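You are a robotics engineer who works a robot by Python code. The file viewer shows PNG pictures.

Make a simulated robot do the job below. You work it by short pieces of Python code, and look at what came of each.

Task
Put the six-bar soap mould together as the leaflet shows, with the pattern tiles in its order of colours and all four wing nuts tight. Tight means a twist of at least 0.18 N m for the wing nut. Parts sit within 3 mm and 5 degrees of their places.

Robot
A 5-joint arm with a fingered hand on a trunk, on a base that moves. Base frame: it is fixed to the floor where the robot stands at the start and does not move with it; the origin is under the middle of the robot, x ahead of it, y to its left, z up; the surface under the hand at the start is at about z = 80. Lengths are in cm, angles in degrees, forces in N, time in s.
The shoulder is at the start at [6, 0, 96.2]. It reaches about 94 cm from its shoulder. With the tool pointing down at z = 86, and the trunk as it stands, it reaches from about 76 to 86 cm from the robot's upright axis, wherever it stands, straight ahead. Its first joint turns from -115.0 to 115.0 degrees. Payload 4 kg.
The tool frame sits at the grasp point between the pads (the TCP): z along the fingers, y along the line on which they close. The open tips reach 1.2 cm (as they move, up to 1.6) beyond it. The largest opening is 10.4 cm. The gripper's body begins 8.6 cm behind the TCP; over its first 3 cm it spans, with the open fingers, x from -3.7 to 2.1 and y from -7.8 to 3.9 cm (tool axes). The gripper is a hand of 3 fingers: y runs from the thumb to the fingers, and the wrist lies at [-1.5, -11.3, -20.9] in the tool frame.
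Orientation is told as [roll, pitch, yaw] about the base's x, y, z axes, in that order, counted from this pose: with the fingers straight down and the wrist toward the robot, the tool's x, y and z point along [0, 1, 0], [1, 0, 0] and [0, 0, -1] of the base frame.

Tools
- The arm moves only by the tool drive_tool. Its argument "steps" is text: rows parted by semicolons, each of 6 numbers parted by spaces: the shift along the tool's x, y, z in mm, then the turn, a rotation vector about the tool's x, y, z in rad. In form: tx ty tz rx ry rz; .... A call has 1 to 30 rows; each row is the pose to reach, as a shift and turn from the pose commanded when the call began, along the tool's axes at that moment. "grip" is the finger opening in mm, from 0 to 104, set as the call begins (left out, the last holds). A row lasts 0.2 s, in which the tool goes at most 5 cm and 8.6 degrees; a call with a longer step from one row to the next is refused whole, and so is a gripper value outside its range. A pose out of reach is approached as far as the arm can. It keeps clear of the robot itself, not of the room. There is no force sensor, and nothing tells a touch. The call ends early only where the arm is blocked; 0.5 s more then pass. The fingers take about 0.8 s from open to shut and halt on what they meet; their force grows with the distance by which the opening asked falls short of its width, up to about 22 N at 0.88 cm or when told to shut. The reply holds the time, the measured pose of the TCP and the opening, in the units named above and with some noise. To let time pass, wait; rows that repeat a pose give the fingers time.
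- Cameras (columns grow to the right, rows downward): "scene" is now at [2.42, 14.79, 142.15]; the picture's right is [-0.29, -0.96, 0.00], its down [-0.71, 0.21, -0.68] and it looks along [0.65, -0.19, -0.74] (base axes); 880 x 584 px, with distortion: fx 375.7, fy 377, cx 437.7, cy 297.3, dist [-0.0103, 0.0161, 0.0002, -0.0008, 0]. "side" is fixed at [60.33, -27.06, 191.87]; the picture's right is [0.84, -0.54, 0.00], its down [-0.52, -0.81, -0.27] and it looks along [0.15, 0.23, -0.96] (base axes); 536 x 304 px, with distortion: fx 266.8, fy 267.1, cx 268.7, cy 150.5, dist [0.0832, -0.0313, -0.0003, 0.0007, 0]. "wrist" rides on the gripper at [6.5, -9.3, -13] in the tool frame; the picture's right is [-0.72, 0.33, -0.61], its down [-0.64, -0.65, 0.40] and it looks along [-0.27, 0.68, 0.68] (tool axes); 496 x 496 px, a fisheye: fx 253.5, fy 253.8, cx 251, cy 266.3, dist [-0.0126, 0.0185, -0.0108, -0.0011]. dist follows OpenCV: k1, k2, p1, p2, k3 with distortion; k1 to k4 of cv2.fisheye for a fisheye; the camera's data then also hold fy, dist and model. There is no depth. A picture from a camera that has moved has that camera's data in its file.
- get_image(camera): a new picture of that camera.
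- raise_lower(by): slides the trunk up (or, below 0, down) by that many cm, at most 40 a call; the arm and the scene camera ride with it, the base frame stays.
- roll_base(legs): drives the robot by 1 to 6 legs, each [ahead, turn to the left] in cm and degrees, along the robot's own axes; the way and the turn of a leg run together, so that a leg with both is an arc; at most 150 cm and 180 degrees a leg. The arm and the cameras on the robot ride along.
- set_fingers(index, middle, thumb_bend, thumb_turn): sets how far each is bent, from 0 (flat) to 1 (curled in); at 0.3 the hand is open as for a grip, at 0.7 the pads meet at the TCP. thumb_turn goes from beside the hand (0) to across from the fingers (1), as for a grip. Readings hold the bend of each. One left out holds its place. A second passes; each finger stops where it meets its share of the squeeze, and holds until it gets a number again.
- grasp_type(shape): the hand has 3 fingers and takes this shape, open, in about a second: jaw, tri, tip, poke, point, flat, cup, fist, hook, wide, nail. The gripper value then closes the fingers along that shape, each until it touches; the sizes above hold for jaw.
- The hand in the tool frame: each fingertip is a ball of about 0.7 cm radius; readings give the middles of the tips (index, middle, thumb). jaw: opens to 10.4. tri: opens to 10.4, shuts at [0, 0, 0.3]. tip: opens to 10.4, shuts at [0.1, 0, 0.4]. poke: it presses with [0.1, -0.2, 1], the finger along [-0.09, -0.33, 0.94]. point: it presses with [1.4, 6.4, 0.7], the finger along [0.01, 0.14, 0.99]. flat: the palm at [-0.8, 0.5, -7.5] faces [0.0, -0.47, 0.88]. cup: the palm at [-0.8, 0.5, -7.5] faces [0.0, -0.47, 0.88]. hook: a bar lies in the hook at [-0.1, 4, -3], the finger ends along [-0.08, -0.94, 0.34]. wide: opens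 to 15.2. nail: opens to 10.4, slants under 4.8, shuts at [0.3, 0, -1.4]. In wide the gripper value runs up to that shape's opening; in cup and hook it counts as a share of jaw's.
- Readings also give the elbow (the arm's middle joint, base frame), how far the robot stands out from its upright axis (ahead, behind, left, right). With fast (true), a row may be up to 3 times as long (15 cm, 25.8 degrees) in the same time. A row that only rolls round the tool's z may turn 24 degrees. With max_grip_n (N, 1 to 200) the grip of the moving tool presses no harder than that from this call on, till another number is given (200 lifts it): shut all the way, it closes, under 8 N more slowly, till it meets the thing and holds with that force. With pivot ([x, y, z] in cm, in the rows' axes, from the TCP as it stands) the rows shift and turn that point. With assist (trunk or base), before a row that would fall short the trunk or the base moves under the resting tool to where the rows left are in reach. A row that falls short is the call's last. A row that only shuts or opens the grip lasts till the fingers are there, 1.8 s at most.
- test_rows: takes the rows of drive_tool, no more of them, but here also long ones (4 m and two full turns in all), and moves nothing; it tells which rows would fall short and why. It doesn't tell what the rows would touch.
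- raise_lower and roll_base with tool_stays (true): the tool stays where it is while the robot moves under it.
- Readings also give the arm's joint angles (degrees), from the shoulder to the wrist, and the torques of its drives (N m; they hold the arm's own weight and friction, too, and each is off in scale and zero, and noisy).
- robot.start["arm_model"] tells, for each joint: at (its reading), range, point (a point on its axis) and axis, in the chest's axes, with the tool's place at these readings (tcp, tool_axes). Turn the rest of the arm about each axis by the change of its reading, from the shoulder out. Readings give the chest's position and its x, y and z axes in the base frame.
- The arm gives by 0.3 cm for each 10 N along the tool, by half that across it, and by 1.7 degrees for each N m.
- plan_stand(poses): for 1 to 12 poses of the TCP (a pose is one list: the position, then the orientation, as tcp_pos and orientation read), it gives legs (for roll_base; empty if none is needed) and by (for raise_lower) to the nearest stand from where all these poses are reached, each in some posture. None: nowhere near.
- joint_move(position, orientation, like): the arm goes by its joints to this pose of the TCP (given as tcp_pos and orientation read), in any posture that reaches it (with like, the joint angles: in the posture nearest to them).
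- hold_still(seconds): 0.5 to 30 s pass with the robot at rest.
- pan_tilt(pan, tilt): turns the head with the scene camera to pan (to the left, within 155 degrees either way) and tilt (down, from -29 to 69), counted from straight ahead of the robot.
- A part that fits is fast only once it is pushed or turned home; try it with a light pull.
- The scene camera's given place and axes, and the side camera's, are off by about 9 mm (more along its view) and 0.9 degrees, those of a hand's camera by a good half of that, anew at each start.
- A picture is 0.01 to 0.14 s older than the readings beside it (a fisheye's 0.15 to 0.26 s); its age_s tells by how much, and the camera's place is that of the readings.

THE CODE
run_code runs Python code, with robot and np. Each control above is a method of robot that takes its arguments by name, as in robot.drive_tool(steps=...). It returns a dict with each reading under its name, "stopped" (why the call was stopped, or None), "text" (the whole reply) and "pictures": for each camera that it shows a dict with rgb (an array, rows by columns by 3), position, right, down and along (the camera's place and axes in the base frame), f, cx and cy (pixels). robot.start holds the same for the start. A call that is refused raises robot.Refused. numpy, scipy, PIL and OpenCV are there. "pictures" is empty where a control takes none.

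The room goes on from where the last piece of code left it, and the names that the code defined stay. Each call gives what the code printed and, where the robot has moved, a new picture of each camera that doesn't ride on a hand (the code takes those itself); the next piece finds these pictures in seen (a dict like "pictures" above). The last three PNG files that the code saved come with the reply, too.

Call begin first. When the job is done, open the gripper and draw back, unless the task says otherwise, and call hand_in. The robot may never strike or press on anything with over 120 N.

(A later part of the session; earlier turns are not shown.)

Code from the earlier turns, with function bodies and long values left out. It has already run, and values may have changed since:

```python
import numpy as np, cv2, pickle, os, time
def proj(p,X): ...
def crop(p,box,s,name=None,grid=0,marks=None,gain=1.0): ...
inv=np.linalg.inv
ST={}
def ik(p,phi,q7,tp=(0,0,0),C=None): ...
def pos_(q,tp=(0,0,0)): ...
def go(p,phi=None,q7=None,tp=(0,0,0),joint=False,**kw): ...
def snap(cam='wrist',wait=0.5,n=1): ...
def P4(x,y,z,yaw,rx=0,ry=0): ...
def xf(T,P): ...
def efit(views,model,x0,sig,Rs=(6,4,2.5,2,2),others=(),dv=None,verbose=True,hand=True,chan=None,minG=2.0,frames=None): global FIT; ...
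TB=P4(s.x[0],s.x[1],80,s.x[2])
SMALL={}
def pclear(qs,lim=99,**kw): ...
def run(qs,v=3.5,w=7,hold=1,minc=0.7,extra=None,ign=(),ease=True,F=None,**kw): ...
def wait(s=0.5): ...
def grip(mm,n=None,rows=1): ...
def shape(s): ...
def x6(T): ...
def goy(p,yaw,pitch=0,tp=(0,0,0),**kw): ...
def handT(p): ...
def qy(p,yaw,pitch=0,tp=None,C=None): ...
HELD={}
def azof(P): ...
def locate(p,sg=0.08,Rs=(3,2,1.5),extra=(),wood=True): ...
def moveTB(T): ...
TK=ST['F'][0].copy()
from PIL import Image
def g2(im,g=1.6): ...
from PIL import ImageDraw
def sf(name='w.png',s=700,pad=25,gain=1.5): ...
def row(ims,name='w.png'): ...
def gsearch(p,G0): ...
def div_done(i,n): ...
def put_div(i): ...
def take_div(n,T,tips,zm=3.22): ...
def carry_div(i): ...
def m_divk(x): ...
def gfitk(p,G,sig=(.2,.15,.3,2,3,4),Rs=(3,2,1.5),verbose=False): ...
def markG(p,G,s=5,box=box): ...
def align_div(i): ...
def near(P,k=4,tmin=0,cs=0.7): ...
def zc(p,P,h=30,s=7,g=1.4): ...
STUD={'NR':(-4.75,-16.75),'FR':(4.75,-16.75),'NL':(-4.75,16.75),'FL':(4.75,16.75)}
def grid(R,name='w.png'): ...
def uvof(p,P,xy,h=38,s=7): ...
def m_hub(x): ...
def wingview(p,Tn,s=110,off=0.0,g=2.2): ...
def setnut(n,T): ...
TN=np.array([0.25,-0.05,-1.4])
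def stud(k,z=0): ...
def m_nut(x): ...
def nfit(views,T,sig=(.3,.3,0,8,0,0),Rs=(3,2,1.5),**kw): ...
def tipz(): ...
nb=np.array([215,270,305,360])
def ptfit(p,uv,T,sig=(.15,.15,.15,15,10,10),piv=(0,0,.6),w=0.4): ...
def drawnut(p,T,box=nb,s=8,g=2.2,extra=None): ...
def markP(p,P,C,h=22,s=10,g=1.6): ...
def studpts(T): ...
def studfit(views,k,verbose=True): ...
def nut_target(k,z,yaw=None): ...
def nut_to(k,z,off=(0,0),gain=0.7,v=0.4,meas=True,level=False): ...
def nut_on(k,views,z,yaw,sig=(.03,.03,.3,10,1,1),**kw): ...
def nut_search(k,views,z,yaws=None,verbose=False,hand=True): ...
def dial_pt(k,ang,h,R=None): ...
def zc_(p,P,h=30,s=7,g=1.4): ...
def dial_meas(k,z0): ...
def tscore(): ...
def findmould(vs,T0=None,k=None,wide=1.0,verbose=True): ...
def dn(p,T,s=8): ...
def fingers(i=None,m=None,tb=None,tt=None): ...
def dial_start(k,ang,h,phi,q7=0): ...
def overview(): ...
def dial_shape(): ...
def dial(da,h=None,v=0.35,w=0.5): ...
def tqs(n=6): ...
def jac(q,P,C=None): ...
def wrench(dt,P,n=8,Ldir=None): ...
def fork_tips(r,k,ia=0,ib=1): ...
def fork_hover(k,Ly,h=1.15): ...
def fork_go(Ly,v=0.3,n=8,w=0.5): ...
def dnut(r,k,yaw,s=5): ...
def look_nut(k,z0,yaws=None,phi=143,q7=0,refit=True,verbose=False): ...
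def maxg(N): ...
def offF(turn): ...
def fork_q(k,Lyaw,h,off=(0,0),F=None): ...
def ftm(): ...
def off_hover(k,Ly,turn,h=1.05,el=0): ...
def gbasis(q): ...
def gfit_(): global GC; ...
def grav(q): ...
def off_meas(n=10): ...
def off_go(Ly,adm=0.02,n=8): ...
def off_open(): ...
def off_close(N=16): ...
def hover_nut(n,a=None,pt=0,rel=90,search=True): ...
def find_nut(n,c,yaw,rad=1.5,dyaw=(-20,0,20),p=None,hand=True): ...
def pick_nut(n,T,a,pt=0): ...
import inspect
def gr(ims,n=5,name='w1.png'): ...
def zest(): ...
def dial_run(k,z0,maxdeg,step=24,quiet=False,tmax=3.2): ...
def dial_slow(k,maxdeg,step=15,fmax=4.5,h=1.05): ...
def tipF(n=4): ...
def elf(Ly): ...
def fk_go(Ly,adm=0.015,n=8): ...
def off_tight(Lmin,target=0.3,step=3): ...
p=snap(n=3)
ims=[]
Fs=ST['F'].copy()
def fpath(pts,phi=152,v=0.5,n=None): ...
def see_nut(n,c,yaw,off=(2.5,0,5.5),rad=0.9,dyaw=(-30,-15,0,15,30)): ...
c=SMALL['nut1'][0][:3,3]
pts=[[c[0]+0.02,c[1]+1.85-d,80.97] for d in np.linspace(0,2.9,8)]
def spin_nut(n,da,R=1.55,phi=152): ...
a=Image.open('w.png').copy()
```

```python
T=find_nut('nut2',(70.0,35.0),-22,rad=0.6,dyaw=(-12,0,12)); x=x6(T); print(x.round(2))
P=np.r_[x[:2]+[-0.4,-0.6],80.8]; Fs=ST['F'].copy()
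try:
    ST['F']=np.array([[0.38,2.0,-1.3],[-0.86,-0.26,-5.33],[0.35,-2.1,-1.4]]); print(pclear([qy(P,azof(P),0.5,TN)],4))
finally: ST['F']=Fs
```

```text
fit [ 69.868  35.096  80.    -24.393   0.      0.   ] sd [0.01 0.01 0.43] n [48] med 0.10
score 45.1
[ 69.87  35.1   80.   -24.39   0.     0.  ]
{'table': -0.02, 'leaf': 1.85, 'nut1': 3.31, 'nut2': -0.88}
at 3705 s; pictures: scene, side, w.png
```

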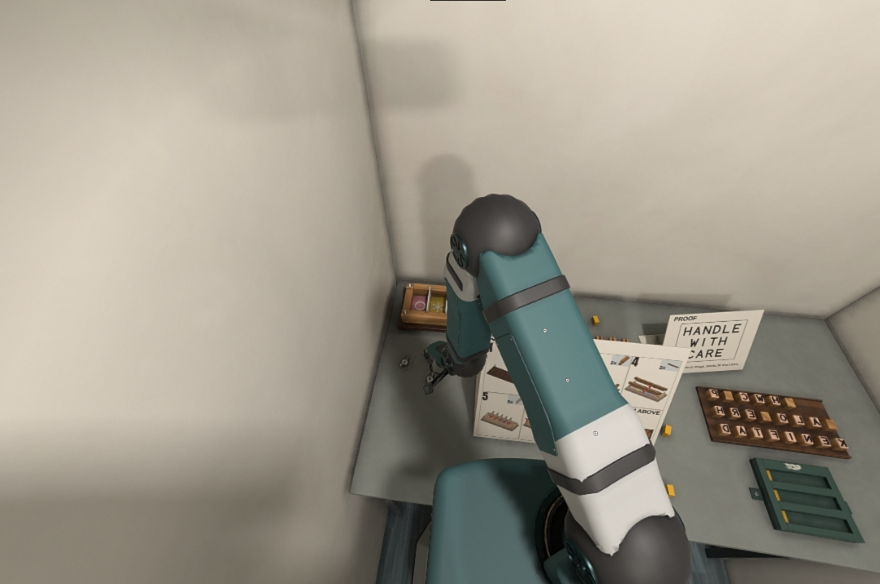

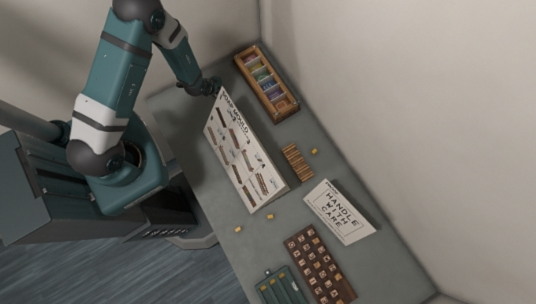

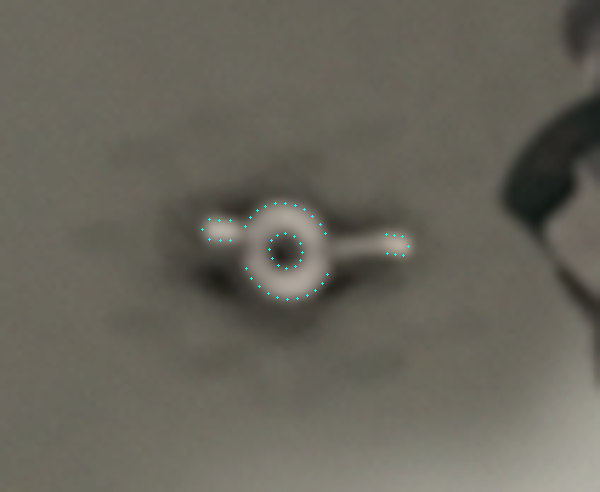

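```python
tp=ST['F'][0].copy(); x=x6(SMALL['nut2'][0])
A=np.radians(np.r_[np.linspace(203,138,8),146]); pts=[[x[0]+1.55*np.cos(a),x[1]+1.55*np.sin(a),81.1] for a in A]
for phi in (156,160,164):
    print(phi,pclear([ik(np.array(P),phi,0,tp) for P in pts]+[ik(np.array(pts[0])+[0,0,3.4],phi,0,tp)],3))
c=pclear([ik(np.array(P),160,0,tp) for P in pts]+[ik(np.array(pts[0])+[0,0,3.4],160,0,tp)],3)
if c.get('leaf',9)>1.1:
    fpath(pts,phi=160); T=see_nut('nut2',x[:3]+[0.1,0.6,0],-48,off=(4,0.5,5.5),dyaw=(-15,0,15))
```

```text
156 {'table': 0.4, 'leaf': 1.8, 'nut2': -0.84}
160 {'table': 0.4, 'leaf': 1.97, 'nut2': -0.84}
164 {'table': 0.4, 'leaf': 2.26, 'nut2': -0.84}
tip [68.7  34.51 81.14] cmd [68.44 34.49 81.1 ]
fit [ 70.062  35.725  80.    -54.356   0.      0.   ] sd [0.01 0.01 0.48] n [48] med 0.12
score 44.8
nut2 [ 70.06  35.72  80.   -54.36   0.     0.  ]
at 3715 s; pictures: scene, side, w.png
```

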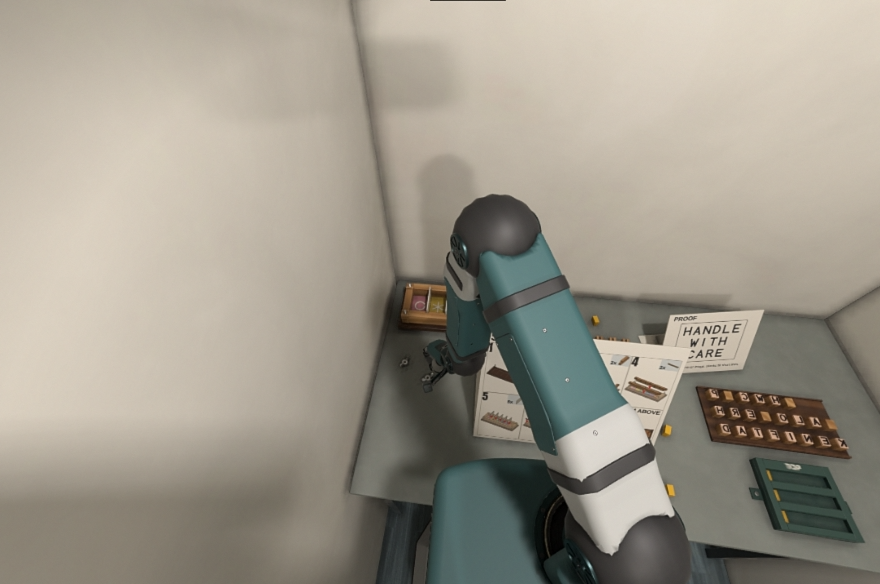

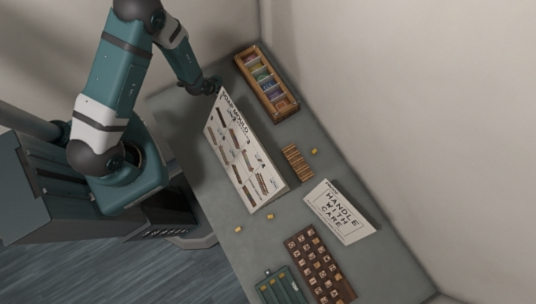

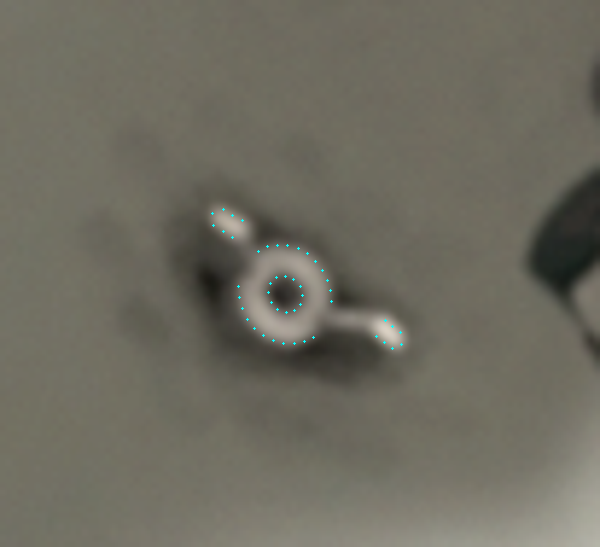

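```python
x=x6(SMALL['nut1'][0]); A=np.radians(np.r_[np.linspace(x[3]+48,x[3]-8,7),x[3]]); pts=[[x[0]+1.55*np.cos(a),x[1]+1.55*np.sin(a),81.1] for a in A]
go(np.r_[pts[0][:2],86],152,0,ST['F'][0].copy(),v=1.5)
fpath(pts); T=see_nut('nut1',x[:3]+[-0.1,-0.5,0],-52,off=(4,-1,5.5),dyaw=(-15,0,15))
go([73,38.5,93],148,0,TK,v=1.5); print(pclear([ST['qc']],6))
```

```text
tip [75.78 42.94 81.05] cmd [75.61 42.92 81.1 ]
fit [ 74.06   42.196  80.    -51.661   0.      0.   ] sd [0.01 0.01 0.57] n [48] med 0.06
score 44.0
nut1 [ 74.06  42.2   80.   -51.66   0.     0.  ]
{}
at 3727 s; pictures: scene, side, w.png
```

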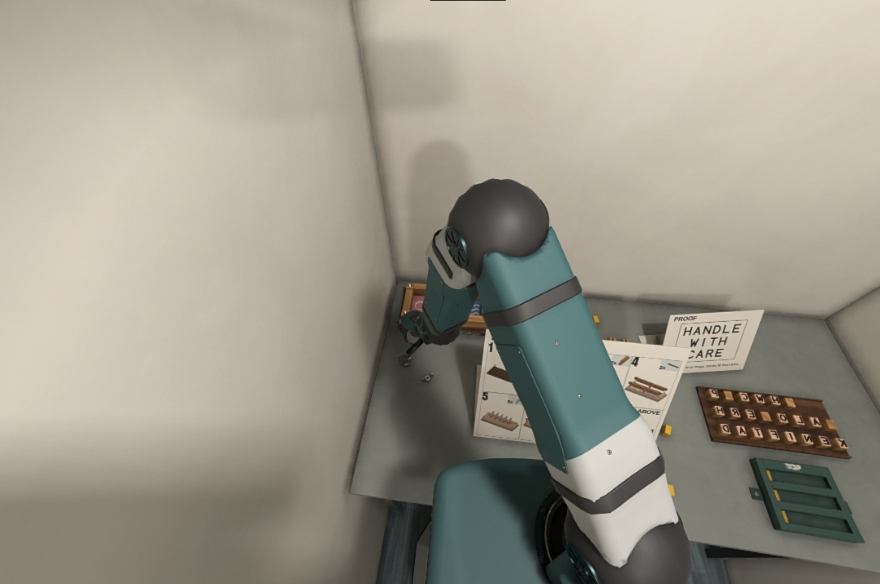

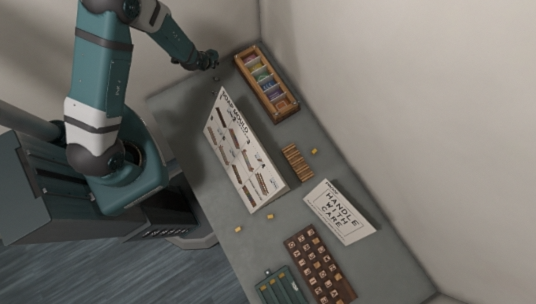

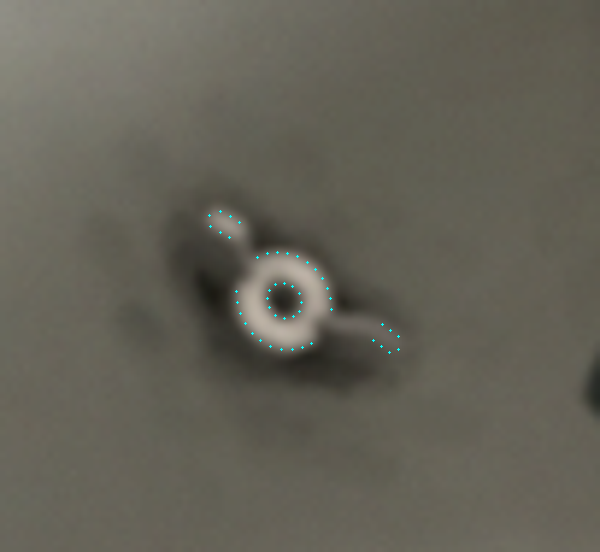

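```python
grip(104,200,rows=2); shape('nail'); grip(27,rows=4); wait(0.5); print(ST['F'].ravel())
go([80,38,98],146,0,TK,v=2.5)
SV={}
for kk in ('NL','FL'):
    S=stud(kk)[:3,3]; SV[kk]=[]
    for d,q7 in (((0,-3,6),0),((-2.5,-6,5),0),((0.5,-7,5),15)):
        q=ik(S+d,144,q7,TK); c=pclear([q],3); print(kk,d,c)
        if min(list(c.values())+[9])>1.5: go(S+d,144,q7,TK,v=2); SV[kk].append(snap(n=4))
Tm,med=findmould(SV['NL']+SV['FL'],TB,'FL'); print(x6(Tm).round(2),med); assert med<0.33; moveTB(Tm)
ims=[]
for kk in SV:
    vs=[locate(p) for p in SV['NL']+SV['FL']]; SV[kk+'x']=studfit(vs,kk) if False else None
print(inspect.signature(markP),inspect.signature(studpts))
```

```text
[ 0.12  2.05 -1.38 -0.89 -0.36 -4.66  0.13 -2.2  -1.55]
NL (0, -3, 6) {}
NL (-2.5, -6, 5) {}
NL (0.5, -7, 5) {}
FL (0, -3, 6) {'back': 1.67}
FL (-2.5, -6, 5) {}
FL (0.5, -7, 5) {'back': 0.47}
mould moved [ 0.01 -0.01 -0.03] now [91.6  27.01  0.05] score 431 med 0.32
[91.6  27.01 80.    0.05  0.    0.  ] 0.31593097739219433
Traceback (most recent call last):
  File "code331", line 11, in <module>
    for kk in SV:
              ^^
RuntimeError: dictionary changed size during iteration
at 3744 s; pictures: scene, side
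```

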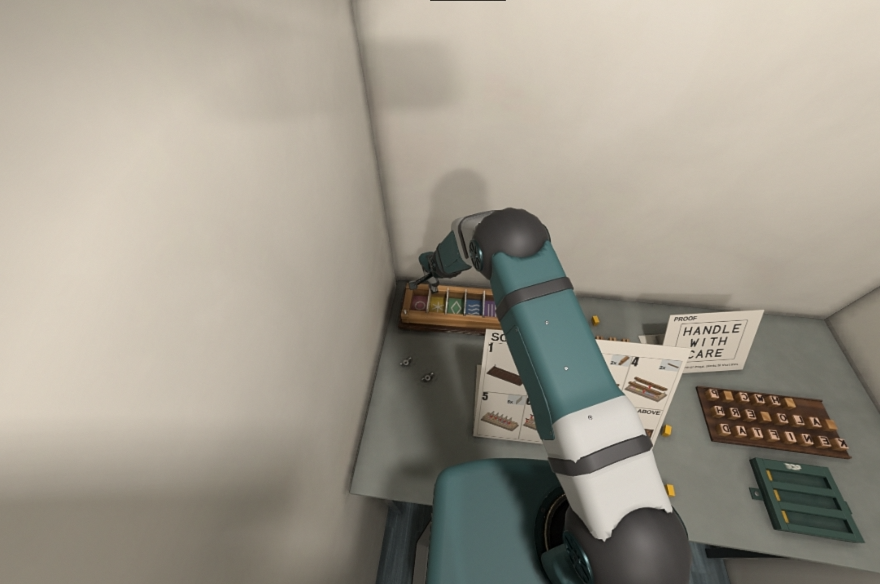

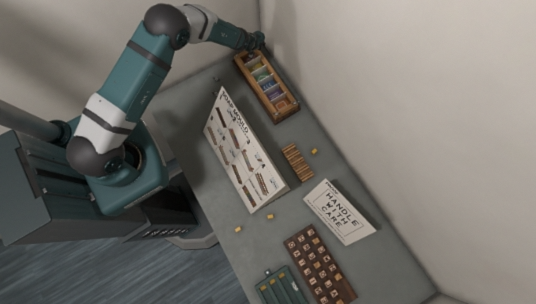

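```python
VL=SV['NL']+SV['FL']; vs=[]
for p in VL:
    r=locate(p,sg=0.15); vs.append(r); print((r['position']-p['position']).round(2),'med %.2f'%np.median(np.abs(FIT['es'][0])),len(FIT['es'][0]))
def dstud(p,kk,x=(0,0),s=8,w=22):
    T=stud(kk)@P4(x[0],x[1],0,0); c=proj(p,T[:3,3]+[0,0,.6])[0]; box=np.r_[c-w,c+w].round().astype(int); im=g2(crop(p,box,s),1.6); d=ImageDraw.Draw(im)
    for u,v in (proj(p,studpts(T))-box[:2]+.5)*s: d.ellipse([u-1.5,v-1.5,u+1.5,v+1.5],fill=(0,255,255))
    return im
xs={kk:studfit(vs,kk) for kk in ('NL','FL')}
grid([[dstud(p,kk,xs[kk]) for p in vs] for kk in ('NL','FL')],'w1.png')
r=locate(VL[3],sg=0.15); sf(s=900,pad=10,gain=1.6)
```

```text
[-0.05  0.05  0.01] med 0.41 246
[-0.1  -0.01  0.05] med 0.34 236
[-0.06 -0.08  0.03] med 0.39 242
[-0.09 -0.06 -0.02] med 0.39 256
[ 0.    0.03 -0.03] med 0.41 313
stud NL [ 0.067  0.03  -0.03 ] sd [0.021 0.016 0.006]
stud FL [ 0.127  0.002 -0.113] sd [0.076 0.016 0.008]
at 3744 s; pictures: w1.png, w.png
```

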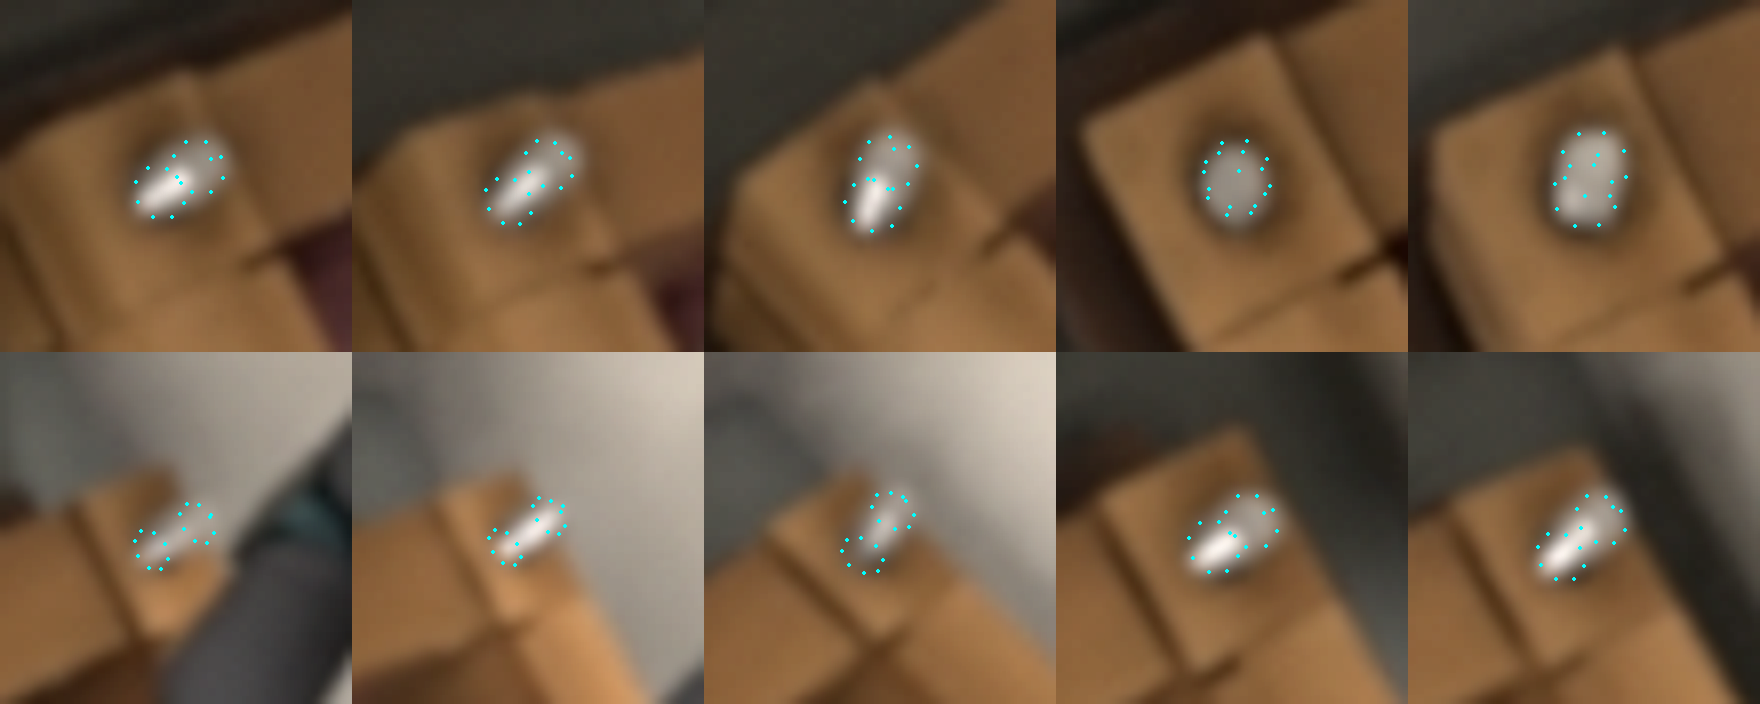

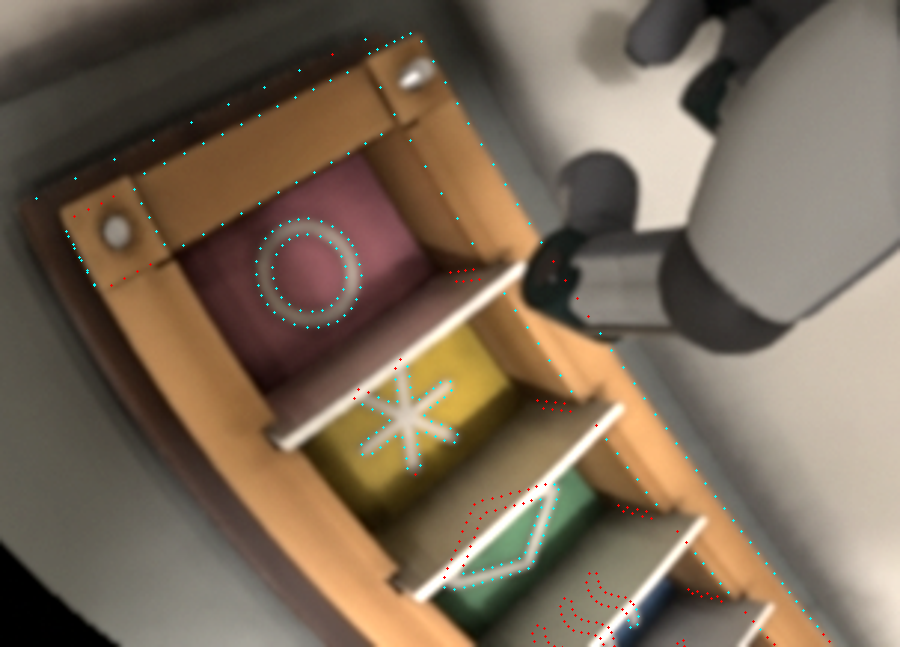

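```python
STUD['NL']=(-4.75+0.065,16.75+0.03); STUD['FL']=(4.75+0.08,16.75+0.0)
go([86,38,96],146,0,TK,v=2); go([75,39,94],145,0,TK,v=2.5)
T=hover_nut('nut1',pt=0.5); print(x6(T).round(2),azof(T[:3,3]))
a=azof(T[:3,3]); print(pclear([qy(T[:3,3]+[0,0,z],a,0.5,TN) for z in (0.7,2,4)],4))
```

```text
fit [ 74.075  42.177  80.    -51.032   0.      0.   ] sd [0.01 0.01 0.51] n [48] med 0.09
[ 74.07  42.18  80.   -51.03   0.     0.  ] 38.78328228930115
{'left': 3.59, 'table': -0.04, 'nut1': -0.32, 'nut2': 1.28}
at 3750 s; pictures: scene, side, w.png
```

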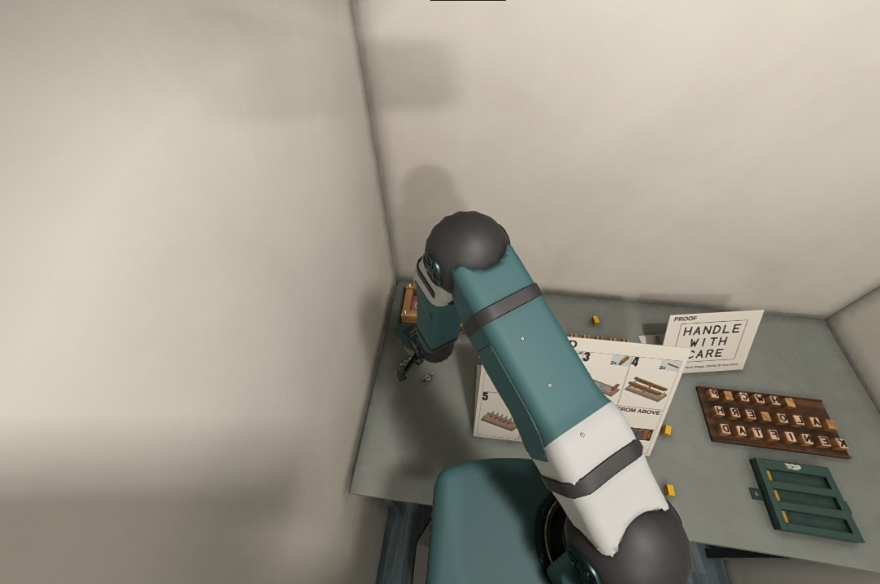

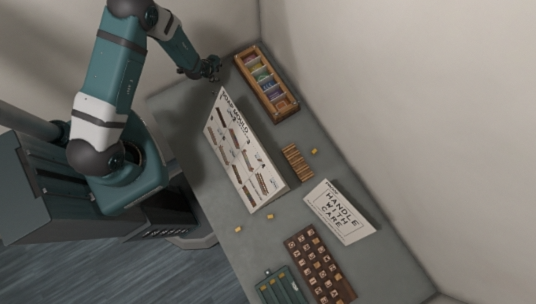

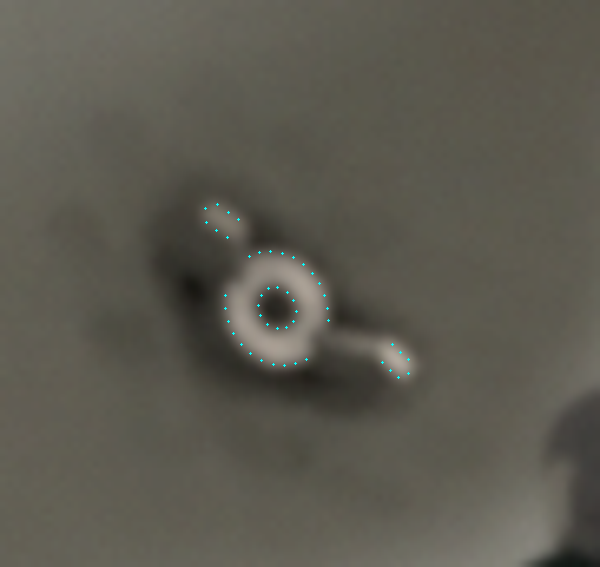

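```python
pick_nut('nut1',T,a,0.5)
```

```text
fit [ 74.145  42.075  80.    -51.397   0.      0.   ] sd [0.01 0.01 0.5 ] n [48] med 0.26
pinch centre - nut [-0.11  0.08  2.11]
fit [ 74.076  42.105  80.    -51.876   0.      0.   ] sd [0.01 0.01 0.61] n [46] med 0.26
pinch centre - nut [0.09 0.08 1.24]
cmd z 81.01 [80.87 81.07] 0.3
cmd z 80.88 [80.81 81.01] 0.5
cmd z 80.75 [80.88 81.08] 0.7
cmd z 80.62 [80.82 81.01] 2.1
fit [ 74.17   42.11   80.    -52.898   0.      0.   ] sd [0.01 0.01 0.61] n [46] med 0.22
[ 0.42  1.15 -1.43 -0.91 -0.35 -5.68  0.29 -1.34 -1.55] 0.96
[ 0.29  1.14 -1.43 -0.87 -0.33 -5.35  0.29 -1.34 -1.55] 0.96
at 3771 s; pictures: scene, side, w.png
```

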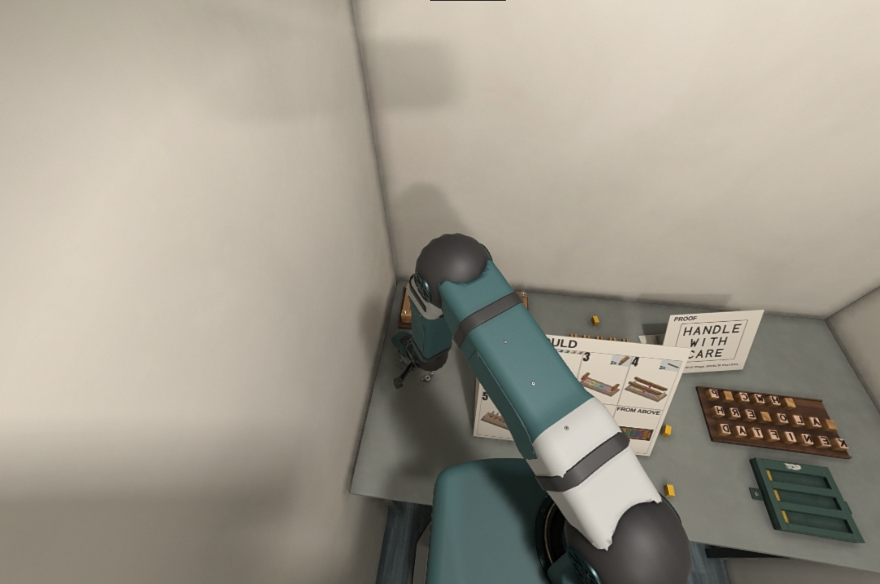

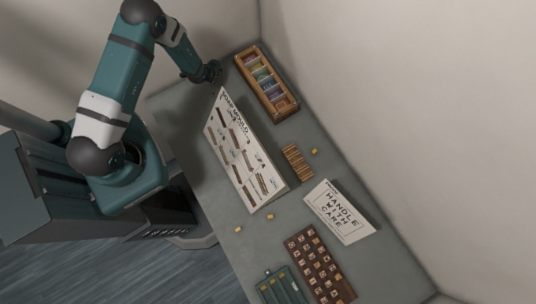

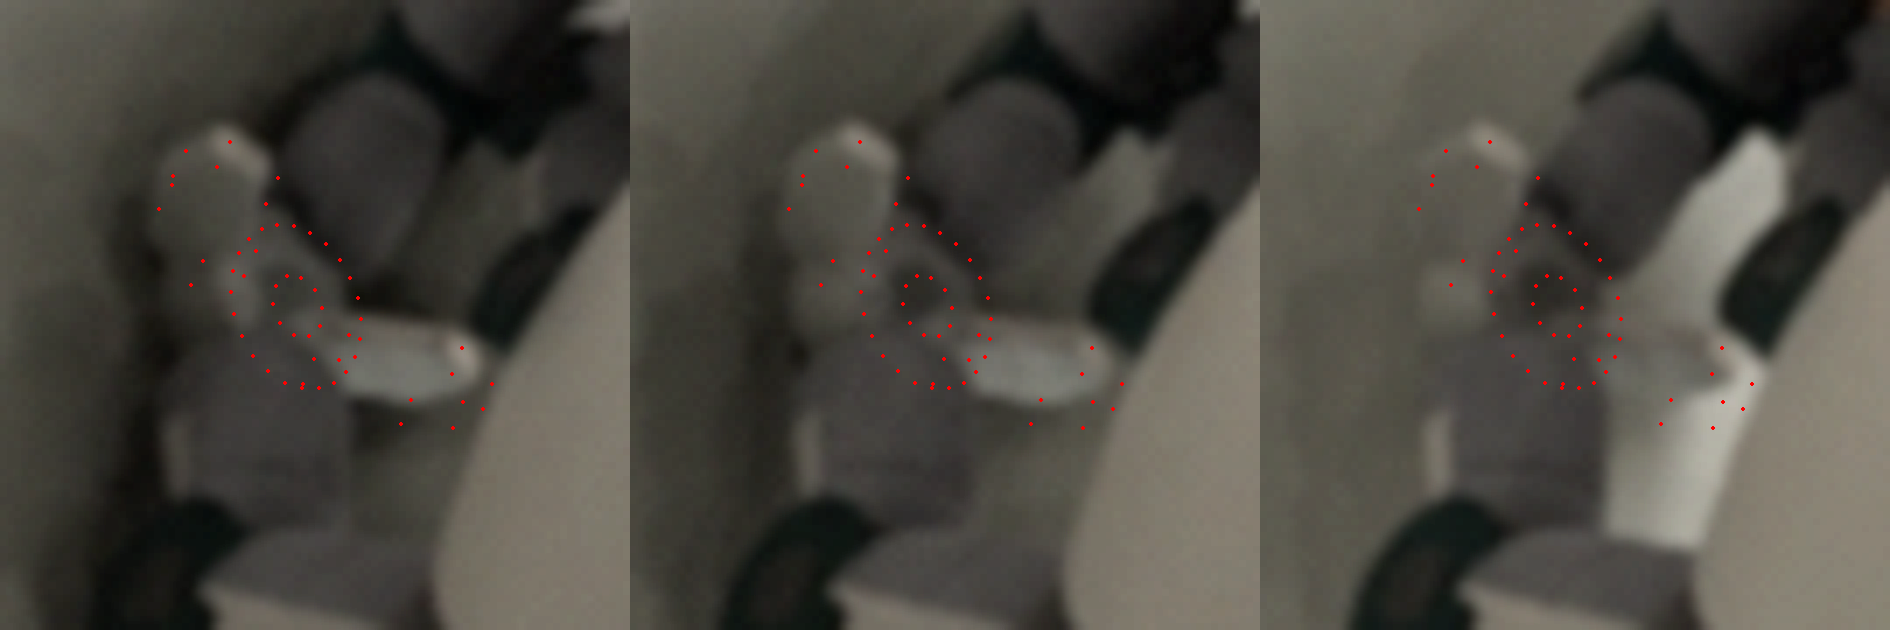

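```python
pc=HELD['ps'][2]; uv=[nb[:2]+np.array(x)/7-.5 for x in ((283,292),(238,145),(468,353))]
G1=inv(handT(pc))@ptfit(pc,uv,handT(pc)@HELD['G'],sig=(.12,.12,.06,4,4,4)); HELD['G']=G1
k='FL'; S=stud(k)[:3,3]; aS=azof(S)
for pt in (-3,0,2):
    print(pt,pclear([qy(S+[0,0,z+0.8],aS,pt,TN) for z in (0.5,2,4)],4))
goy(np.array([76,40,92.]),38,2,TN,v=1.5); goy(np.array([88,40,94.]),aS+3,1,TN,v=2); goy(S+[0,0,5.2],aS,0.5,TN,v=1.5)
im=nut_to(k,4.0); p2=snap(n=4)
row([im,drawnut(p2,handT(p2)@G1,s=7),g2(crop(p2,nb,7),2.4)],'w1.png')
```

```text
ptfit [ -0.09  -0.25   0.09 131.51  14.87  35.62] res [ 0.6  2.7  3.1 -1.  -3.5 -1.7]
-3 {'left': 2.62, 'back': 2.43, 'studs': 0.13, 'pink': 3.63, 'endB': 0.66, 'longA': 0.68, 'div0': 3.11}
0 {'left': 2.58, 'back': 2.36, 'studs': 0.13, 'pink': 3.7, 'endB': 0.73, 'longA': 0.63, 'div0': 3.28}
2 {'left': 2.56, 'back': 2.32, 'studs': 0.13, 'pink': 3.74, 'endB': 0.77, 'longA': 0.59, 'div0': 3.4}
nut-stud [-0.26  0.04  4.  ] axis [25.7 24.4] yaw 68.8 lag [-0.14  0.06  0.07] tq -26.2 0.96
at 3780 s; pictures: scene, side, w1.png
```

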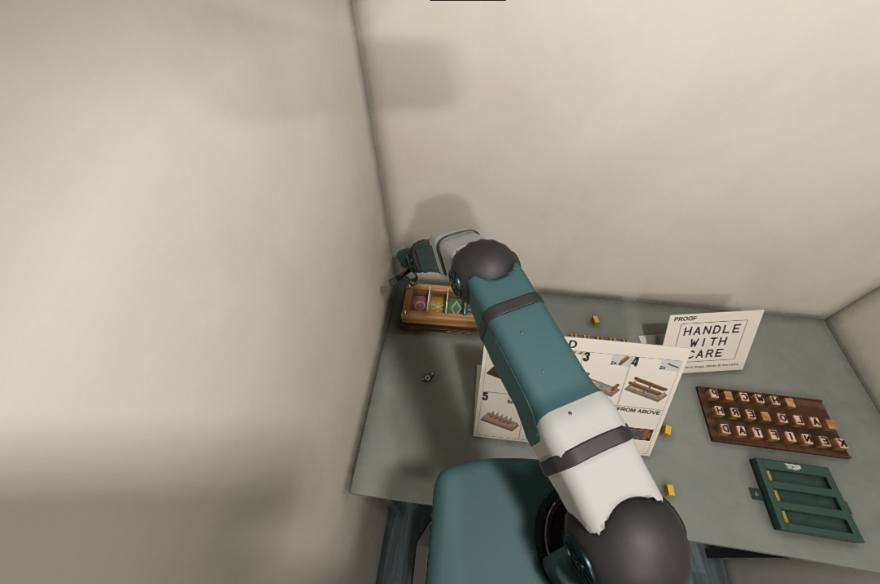

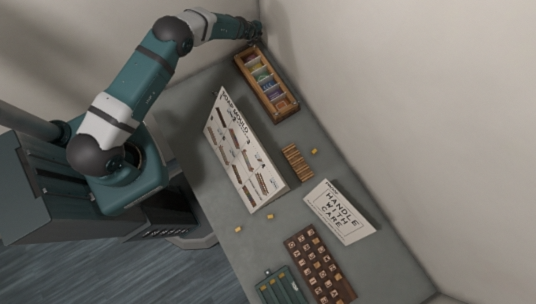

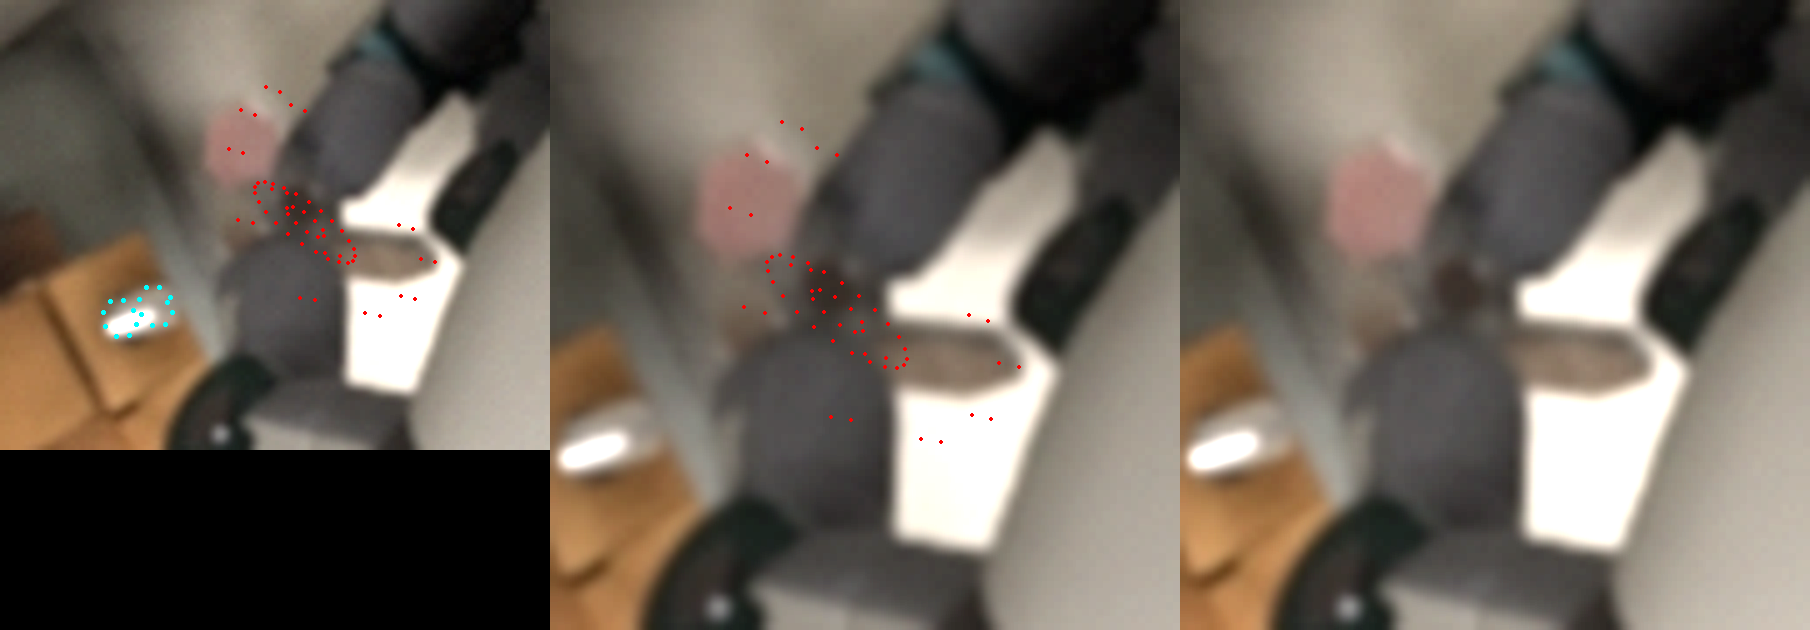

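```python
G0=HELD['G0']@P4(0,0,0,180)
uv=[nb[:2]+np.array(x)/7-.5 for x in ((280,287),(222,153),(457,350))]
T1=ptfit(p2,uv,handT(p2)@G0,sig=(.12,.12,.06,4,4,4))
T2=nfit([p2],T1,sig=(.05,.05,.04,3,3,3),Rs=(2,1.5),hand=False)
for T in (T1,T2): print((T[:3,3]-S).round(2),np.degrees(T[:2,2]).round(1))
row([drawnut(p2,T1,s=7),drawnut(p2,T2,s=7)],'w1.png'); print(ST['F'].ravel())
```

```text
ptfit [ 0.23 -0.05 -0.03  1.88  1.51  1.64] res [-0.  -0.   0.   0.   0.2  0.1]
fit [ 96.61   44.299  89.314 120.866   6.623   2.149] sd [0.03 0.03 0.03 1.53 1.25 1.94] n [37] med 0.48
[0.22 0.53 3.63] [0.7 1.8]
[0.19 0.54 3.61] [4.6 5.2]
[ 0.29  1.14 -1.43 -0.87 -0.33 -5.35  0.29 -1.34 -1.55]
at 3780 s; pictures: w1.png
```

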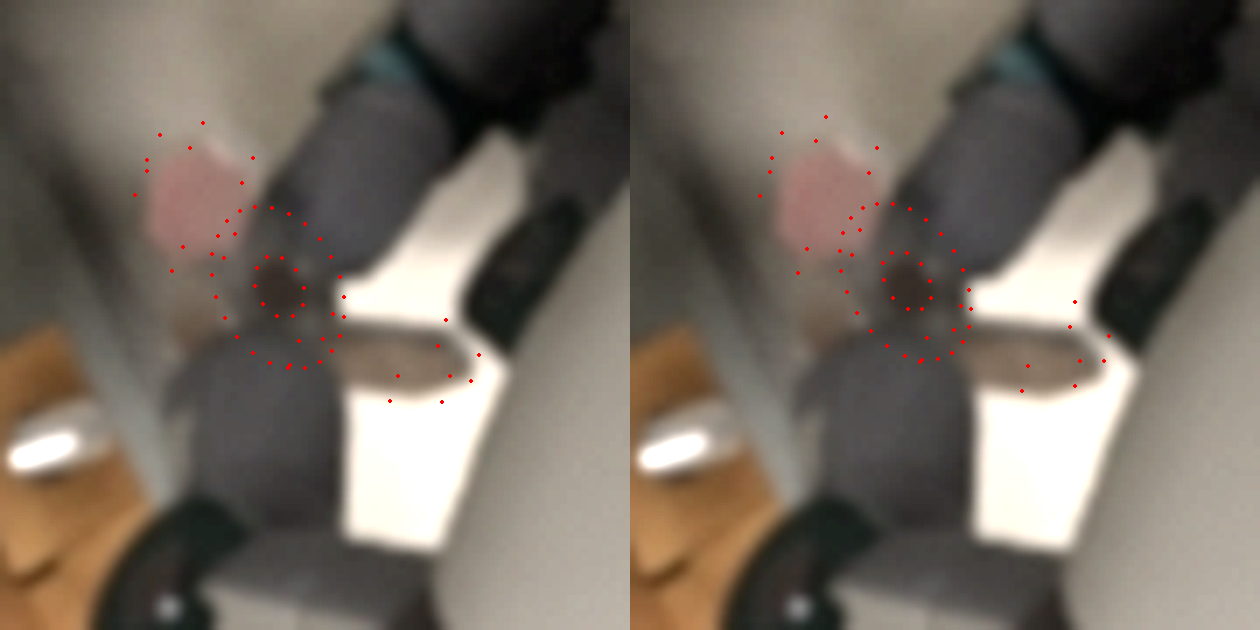

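```python
G1=inv(handT(p2))@T1; HELD['G']=G1; print('hub centre in tool',xf(G1,[0,0,0.55]).round(2),'fingers mid',ST['F'][[0,2]].mean(0))
ims=[nut_to(k,z) for z in (2.6,2.4,1.8,1.65)]; t0=tqs(5).mean(0); print(t0,pclear([ST['qc']],3)); row(ims[1:],'w1.png')
```

```text
hub centre in tool [[ 0.5  -0.06 -1.16]] fingers mid [ 0.29 -0.1  -1.49]
nut-stud [0.08 0.03 2.58] axis [0.6 1.9] yaw 118.8 lag [ 0.04 -0.02  0.01] tq -26.1 0.96
nut-stud [0.   0.05 2.42] axis [0.7 1.9] yaw 118.8 lag [-0.04  0.13 -0.01] tq -25.8 0.96
nut-stud [0.   0.07 1.81] axis [0.7 1.9] yaw 118.8 lag [-0.08  0.1   0.23] tq -26.2 0.96
nut-stud [ 0.03 -0.06  1.6 ] axis [0.6 2. ] yaw 118.8 lag [ 0.06  0.02 -0.02] tq -26.0 0.96
[ -0.026 -25.756  -6.778  -0.516   0.214] {'left': 2.78, 'back': 2.16, 'studs': 0.62, 'endB': 1.72, 'longA': 1.6}
at 3789 s; pictures: scene, side, w1.png
```

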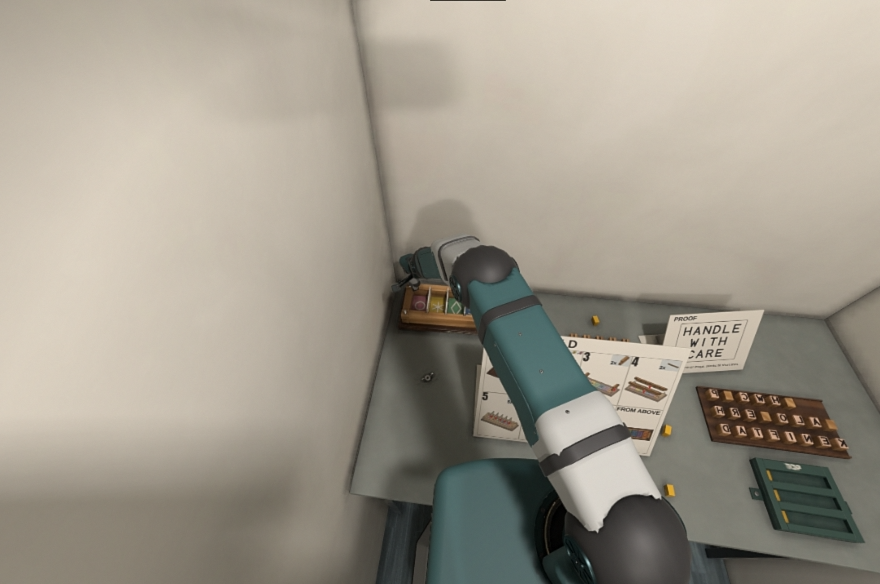

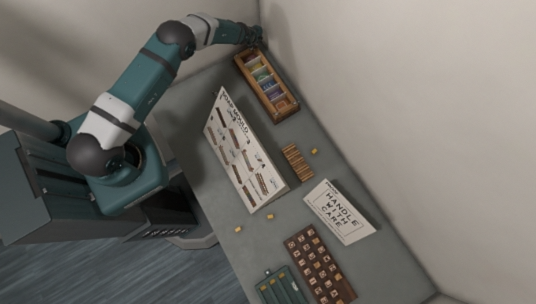

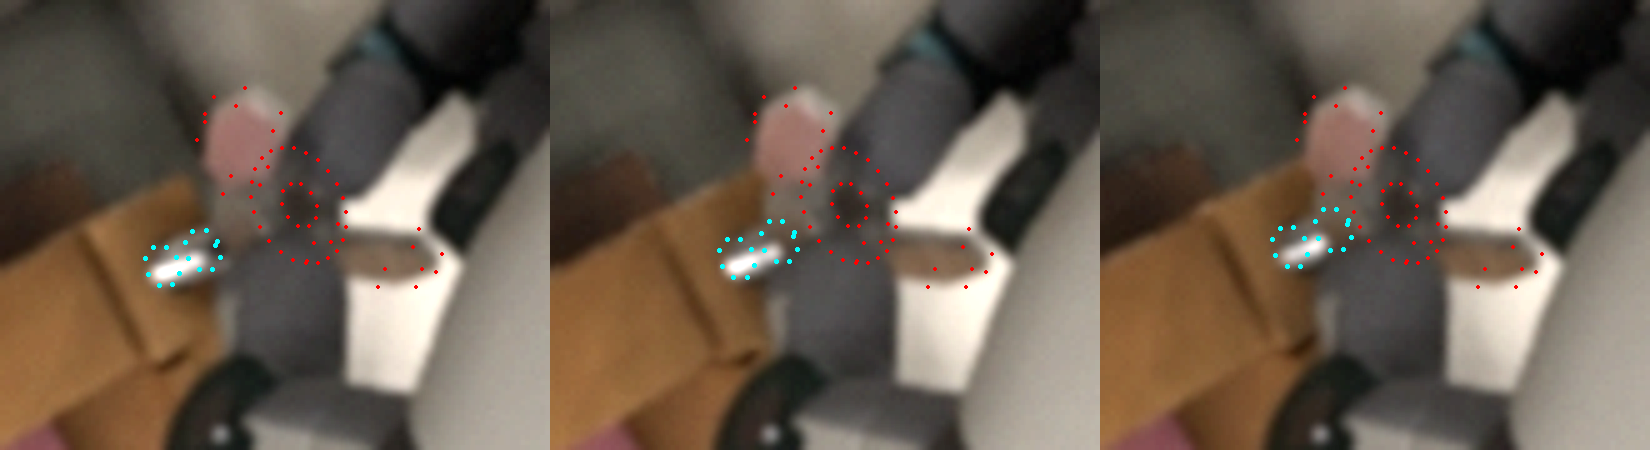

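```python
ims=[]
for z in (1.35,1.15,0.95,0.75,0.62):
    ims.append(nut_to(k,z)); d=tqs(4).mean(0)-t0; print(d.round(2),ST['F'][[0,2]].ravel())
    if d[1]>1.5: break
p=snap(n=4); row(ims[-2:]+[g2(crop(p,nb,7),2.6)],'w1.png')
```

```text
nut-stud [0.02 0.05 1.43] axis [0.7 1.9] yaw 118.7 lag [-0.12 -0.02  0.01] tq -25.6 0.96
[ 0.45 -0.29 -0.06 -0.02 -0.03] [ 0.29  1.14 -1.43  0.29 -1.34 -1.55]
nut-stud [0.02 0.08 1.25] axis [0.6 1.9] yaw 118.7 lag [ 0.03 -0.02  0.13] tq -25.0 0.97
[-0.09  0.81  0.45  0.12 -0.03] [ 0.29  1.14 -1.43  0.29 -1.34 -1.55]
nut-stud [-0.02 -0.01  0.89] axis [0.6 2. ] yaw 118.7 lag [-0.03  0.04  0.02] tq -24.3 0.9
[-0.73  1.45  0.85  0.34 -0.07] [ 0.45  0.95 -1.58  0.24 -1.44 -1.52]
nut-stud [ 0.03 -0.13  0.72] axis [1.  1.9] yaw 118.4 lag [ 0.04 -0.1   0.22] tq -23.2 0.84
[-2.77  2.82  1.56  0.7   0.01] [ 0.42  0.99 -1.35  0.39 -1.35 -1.5 ]
at 3801 s; pictures: scene, side, w1.png
```

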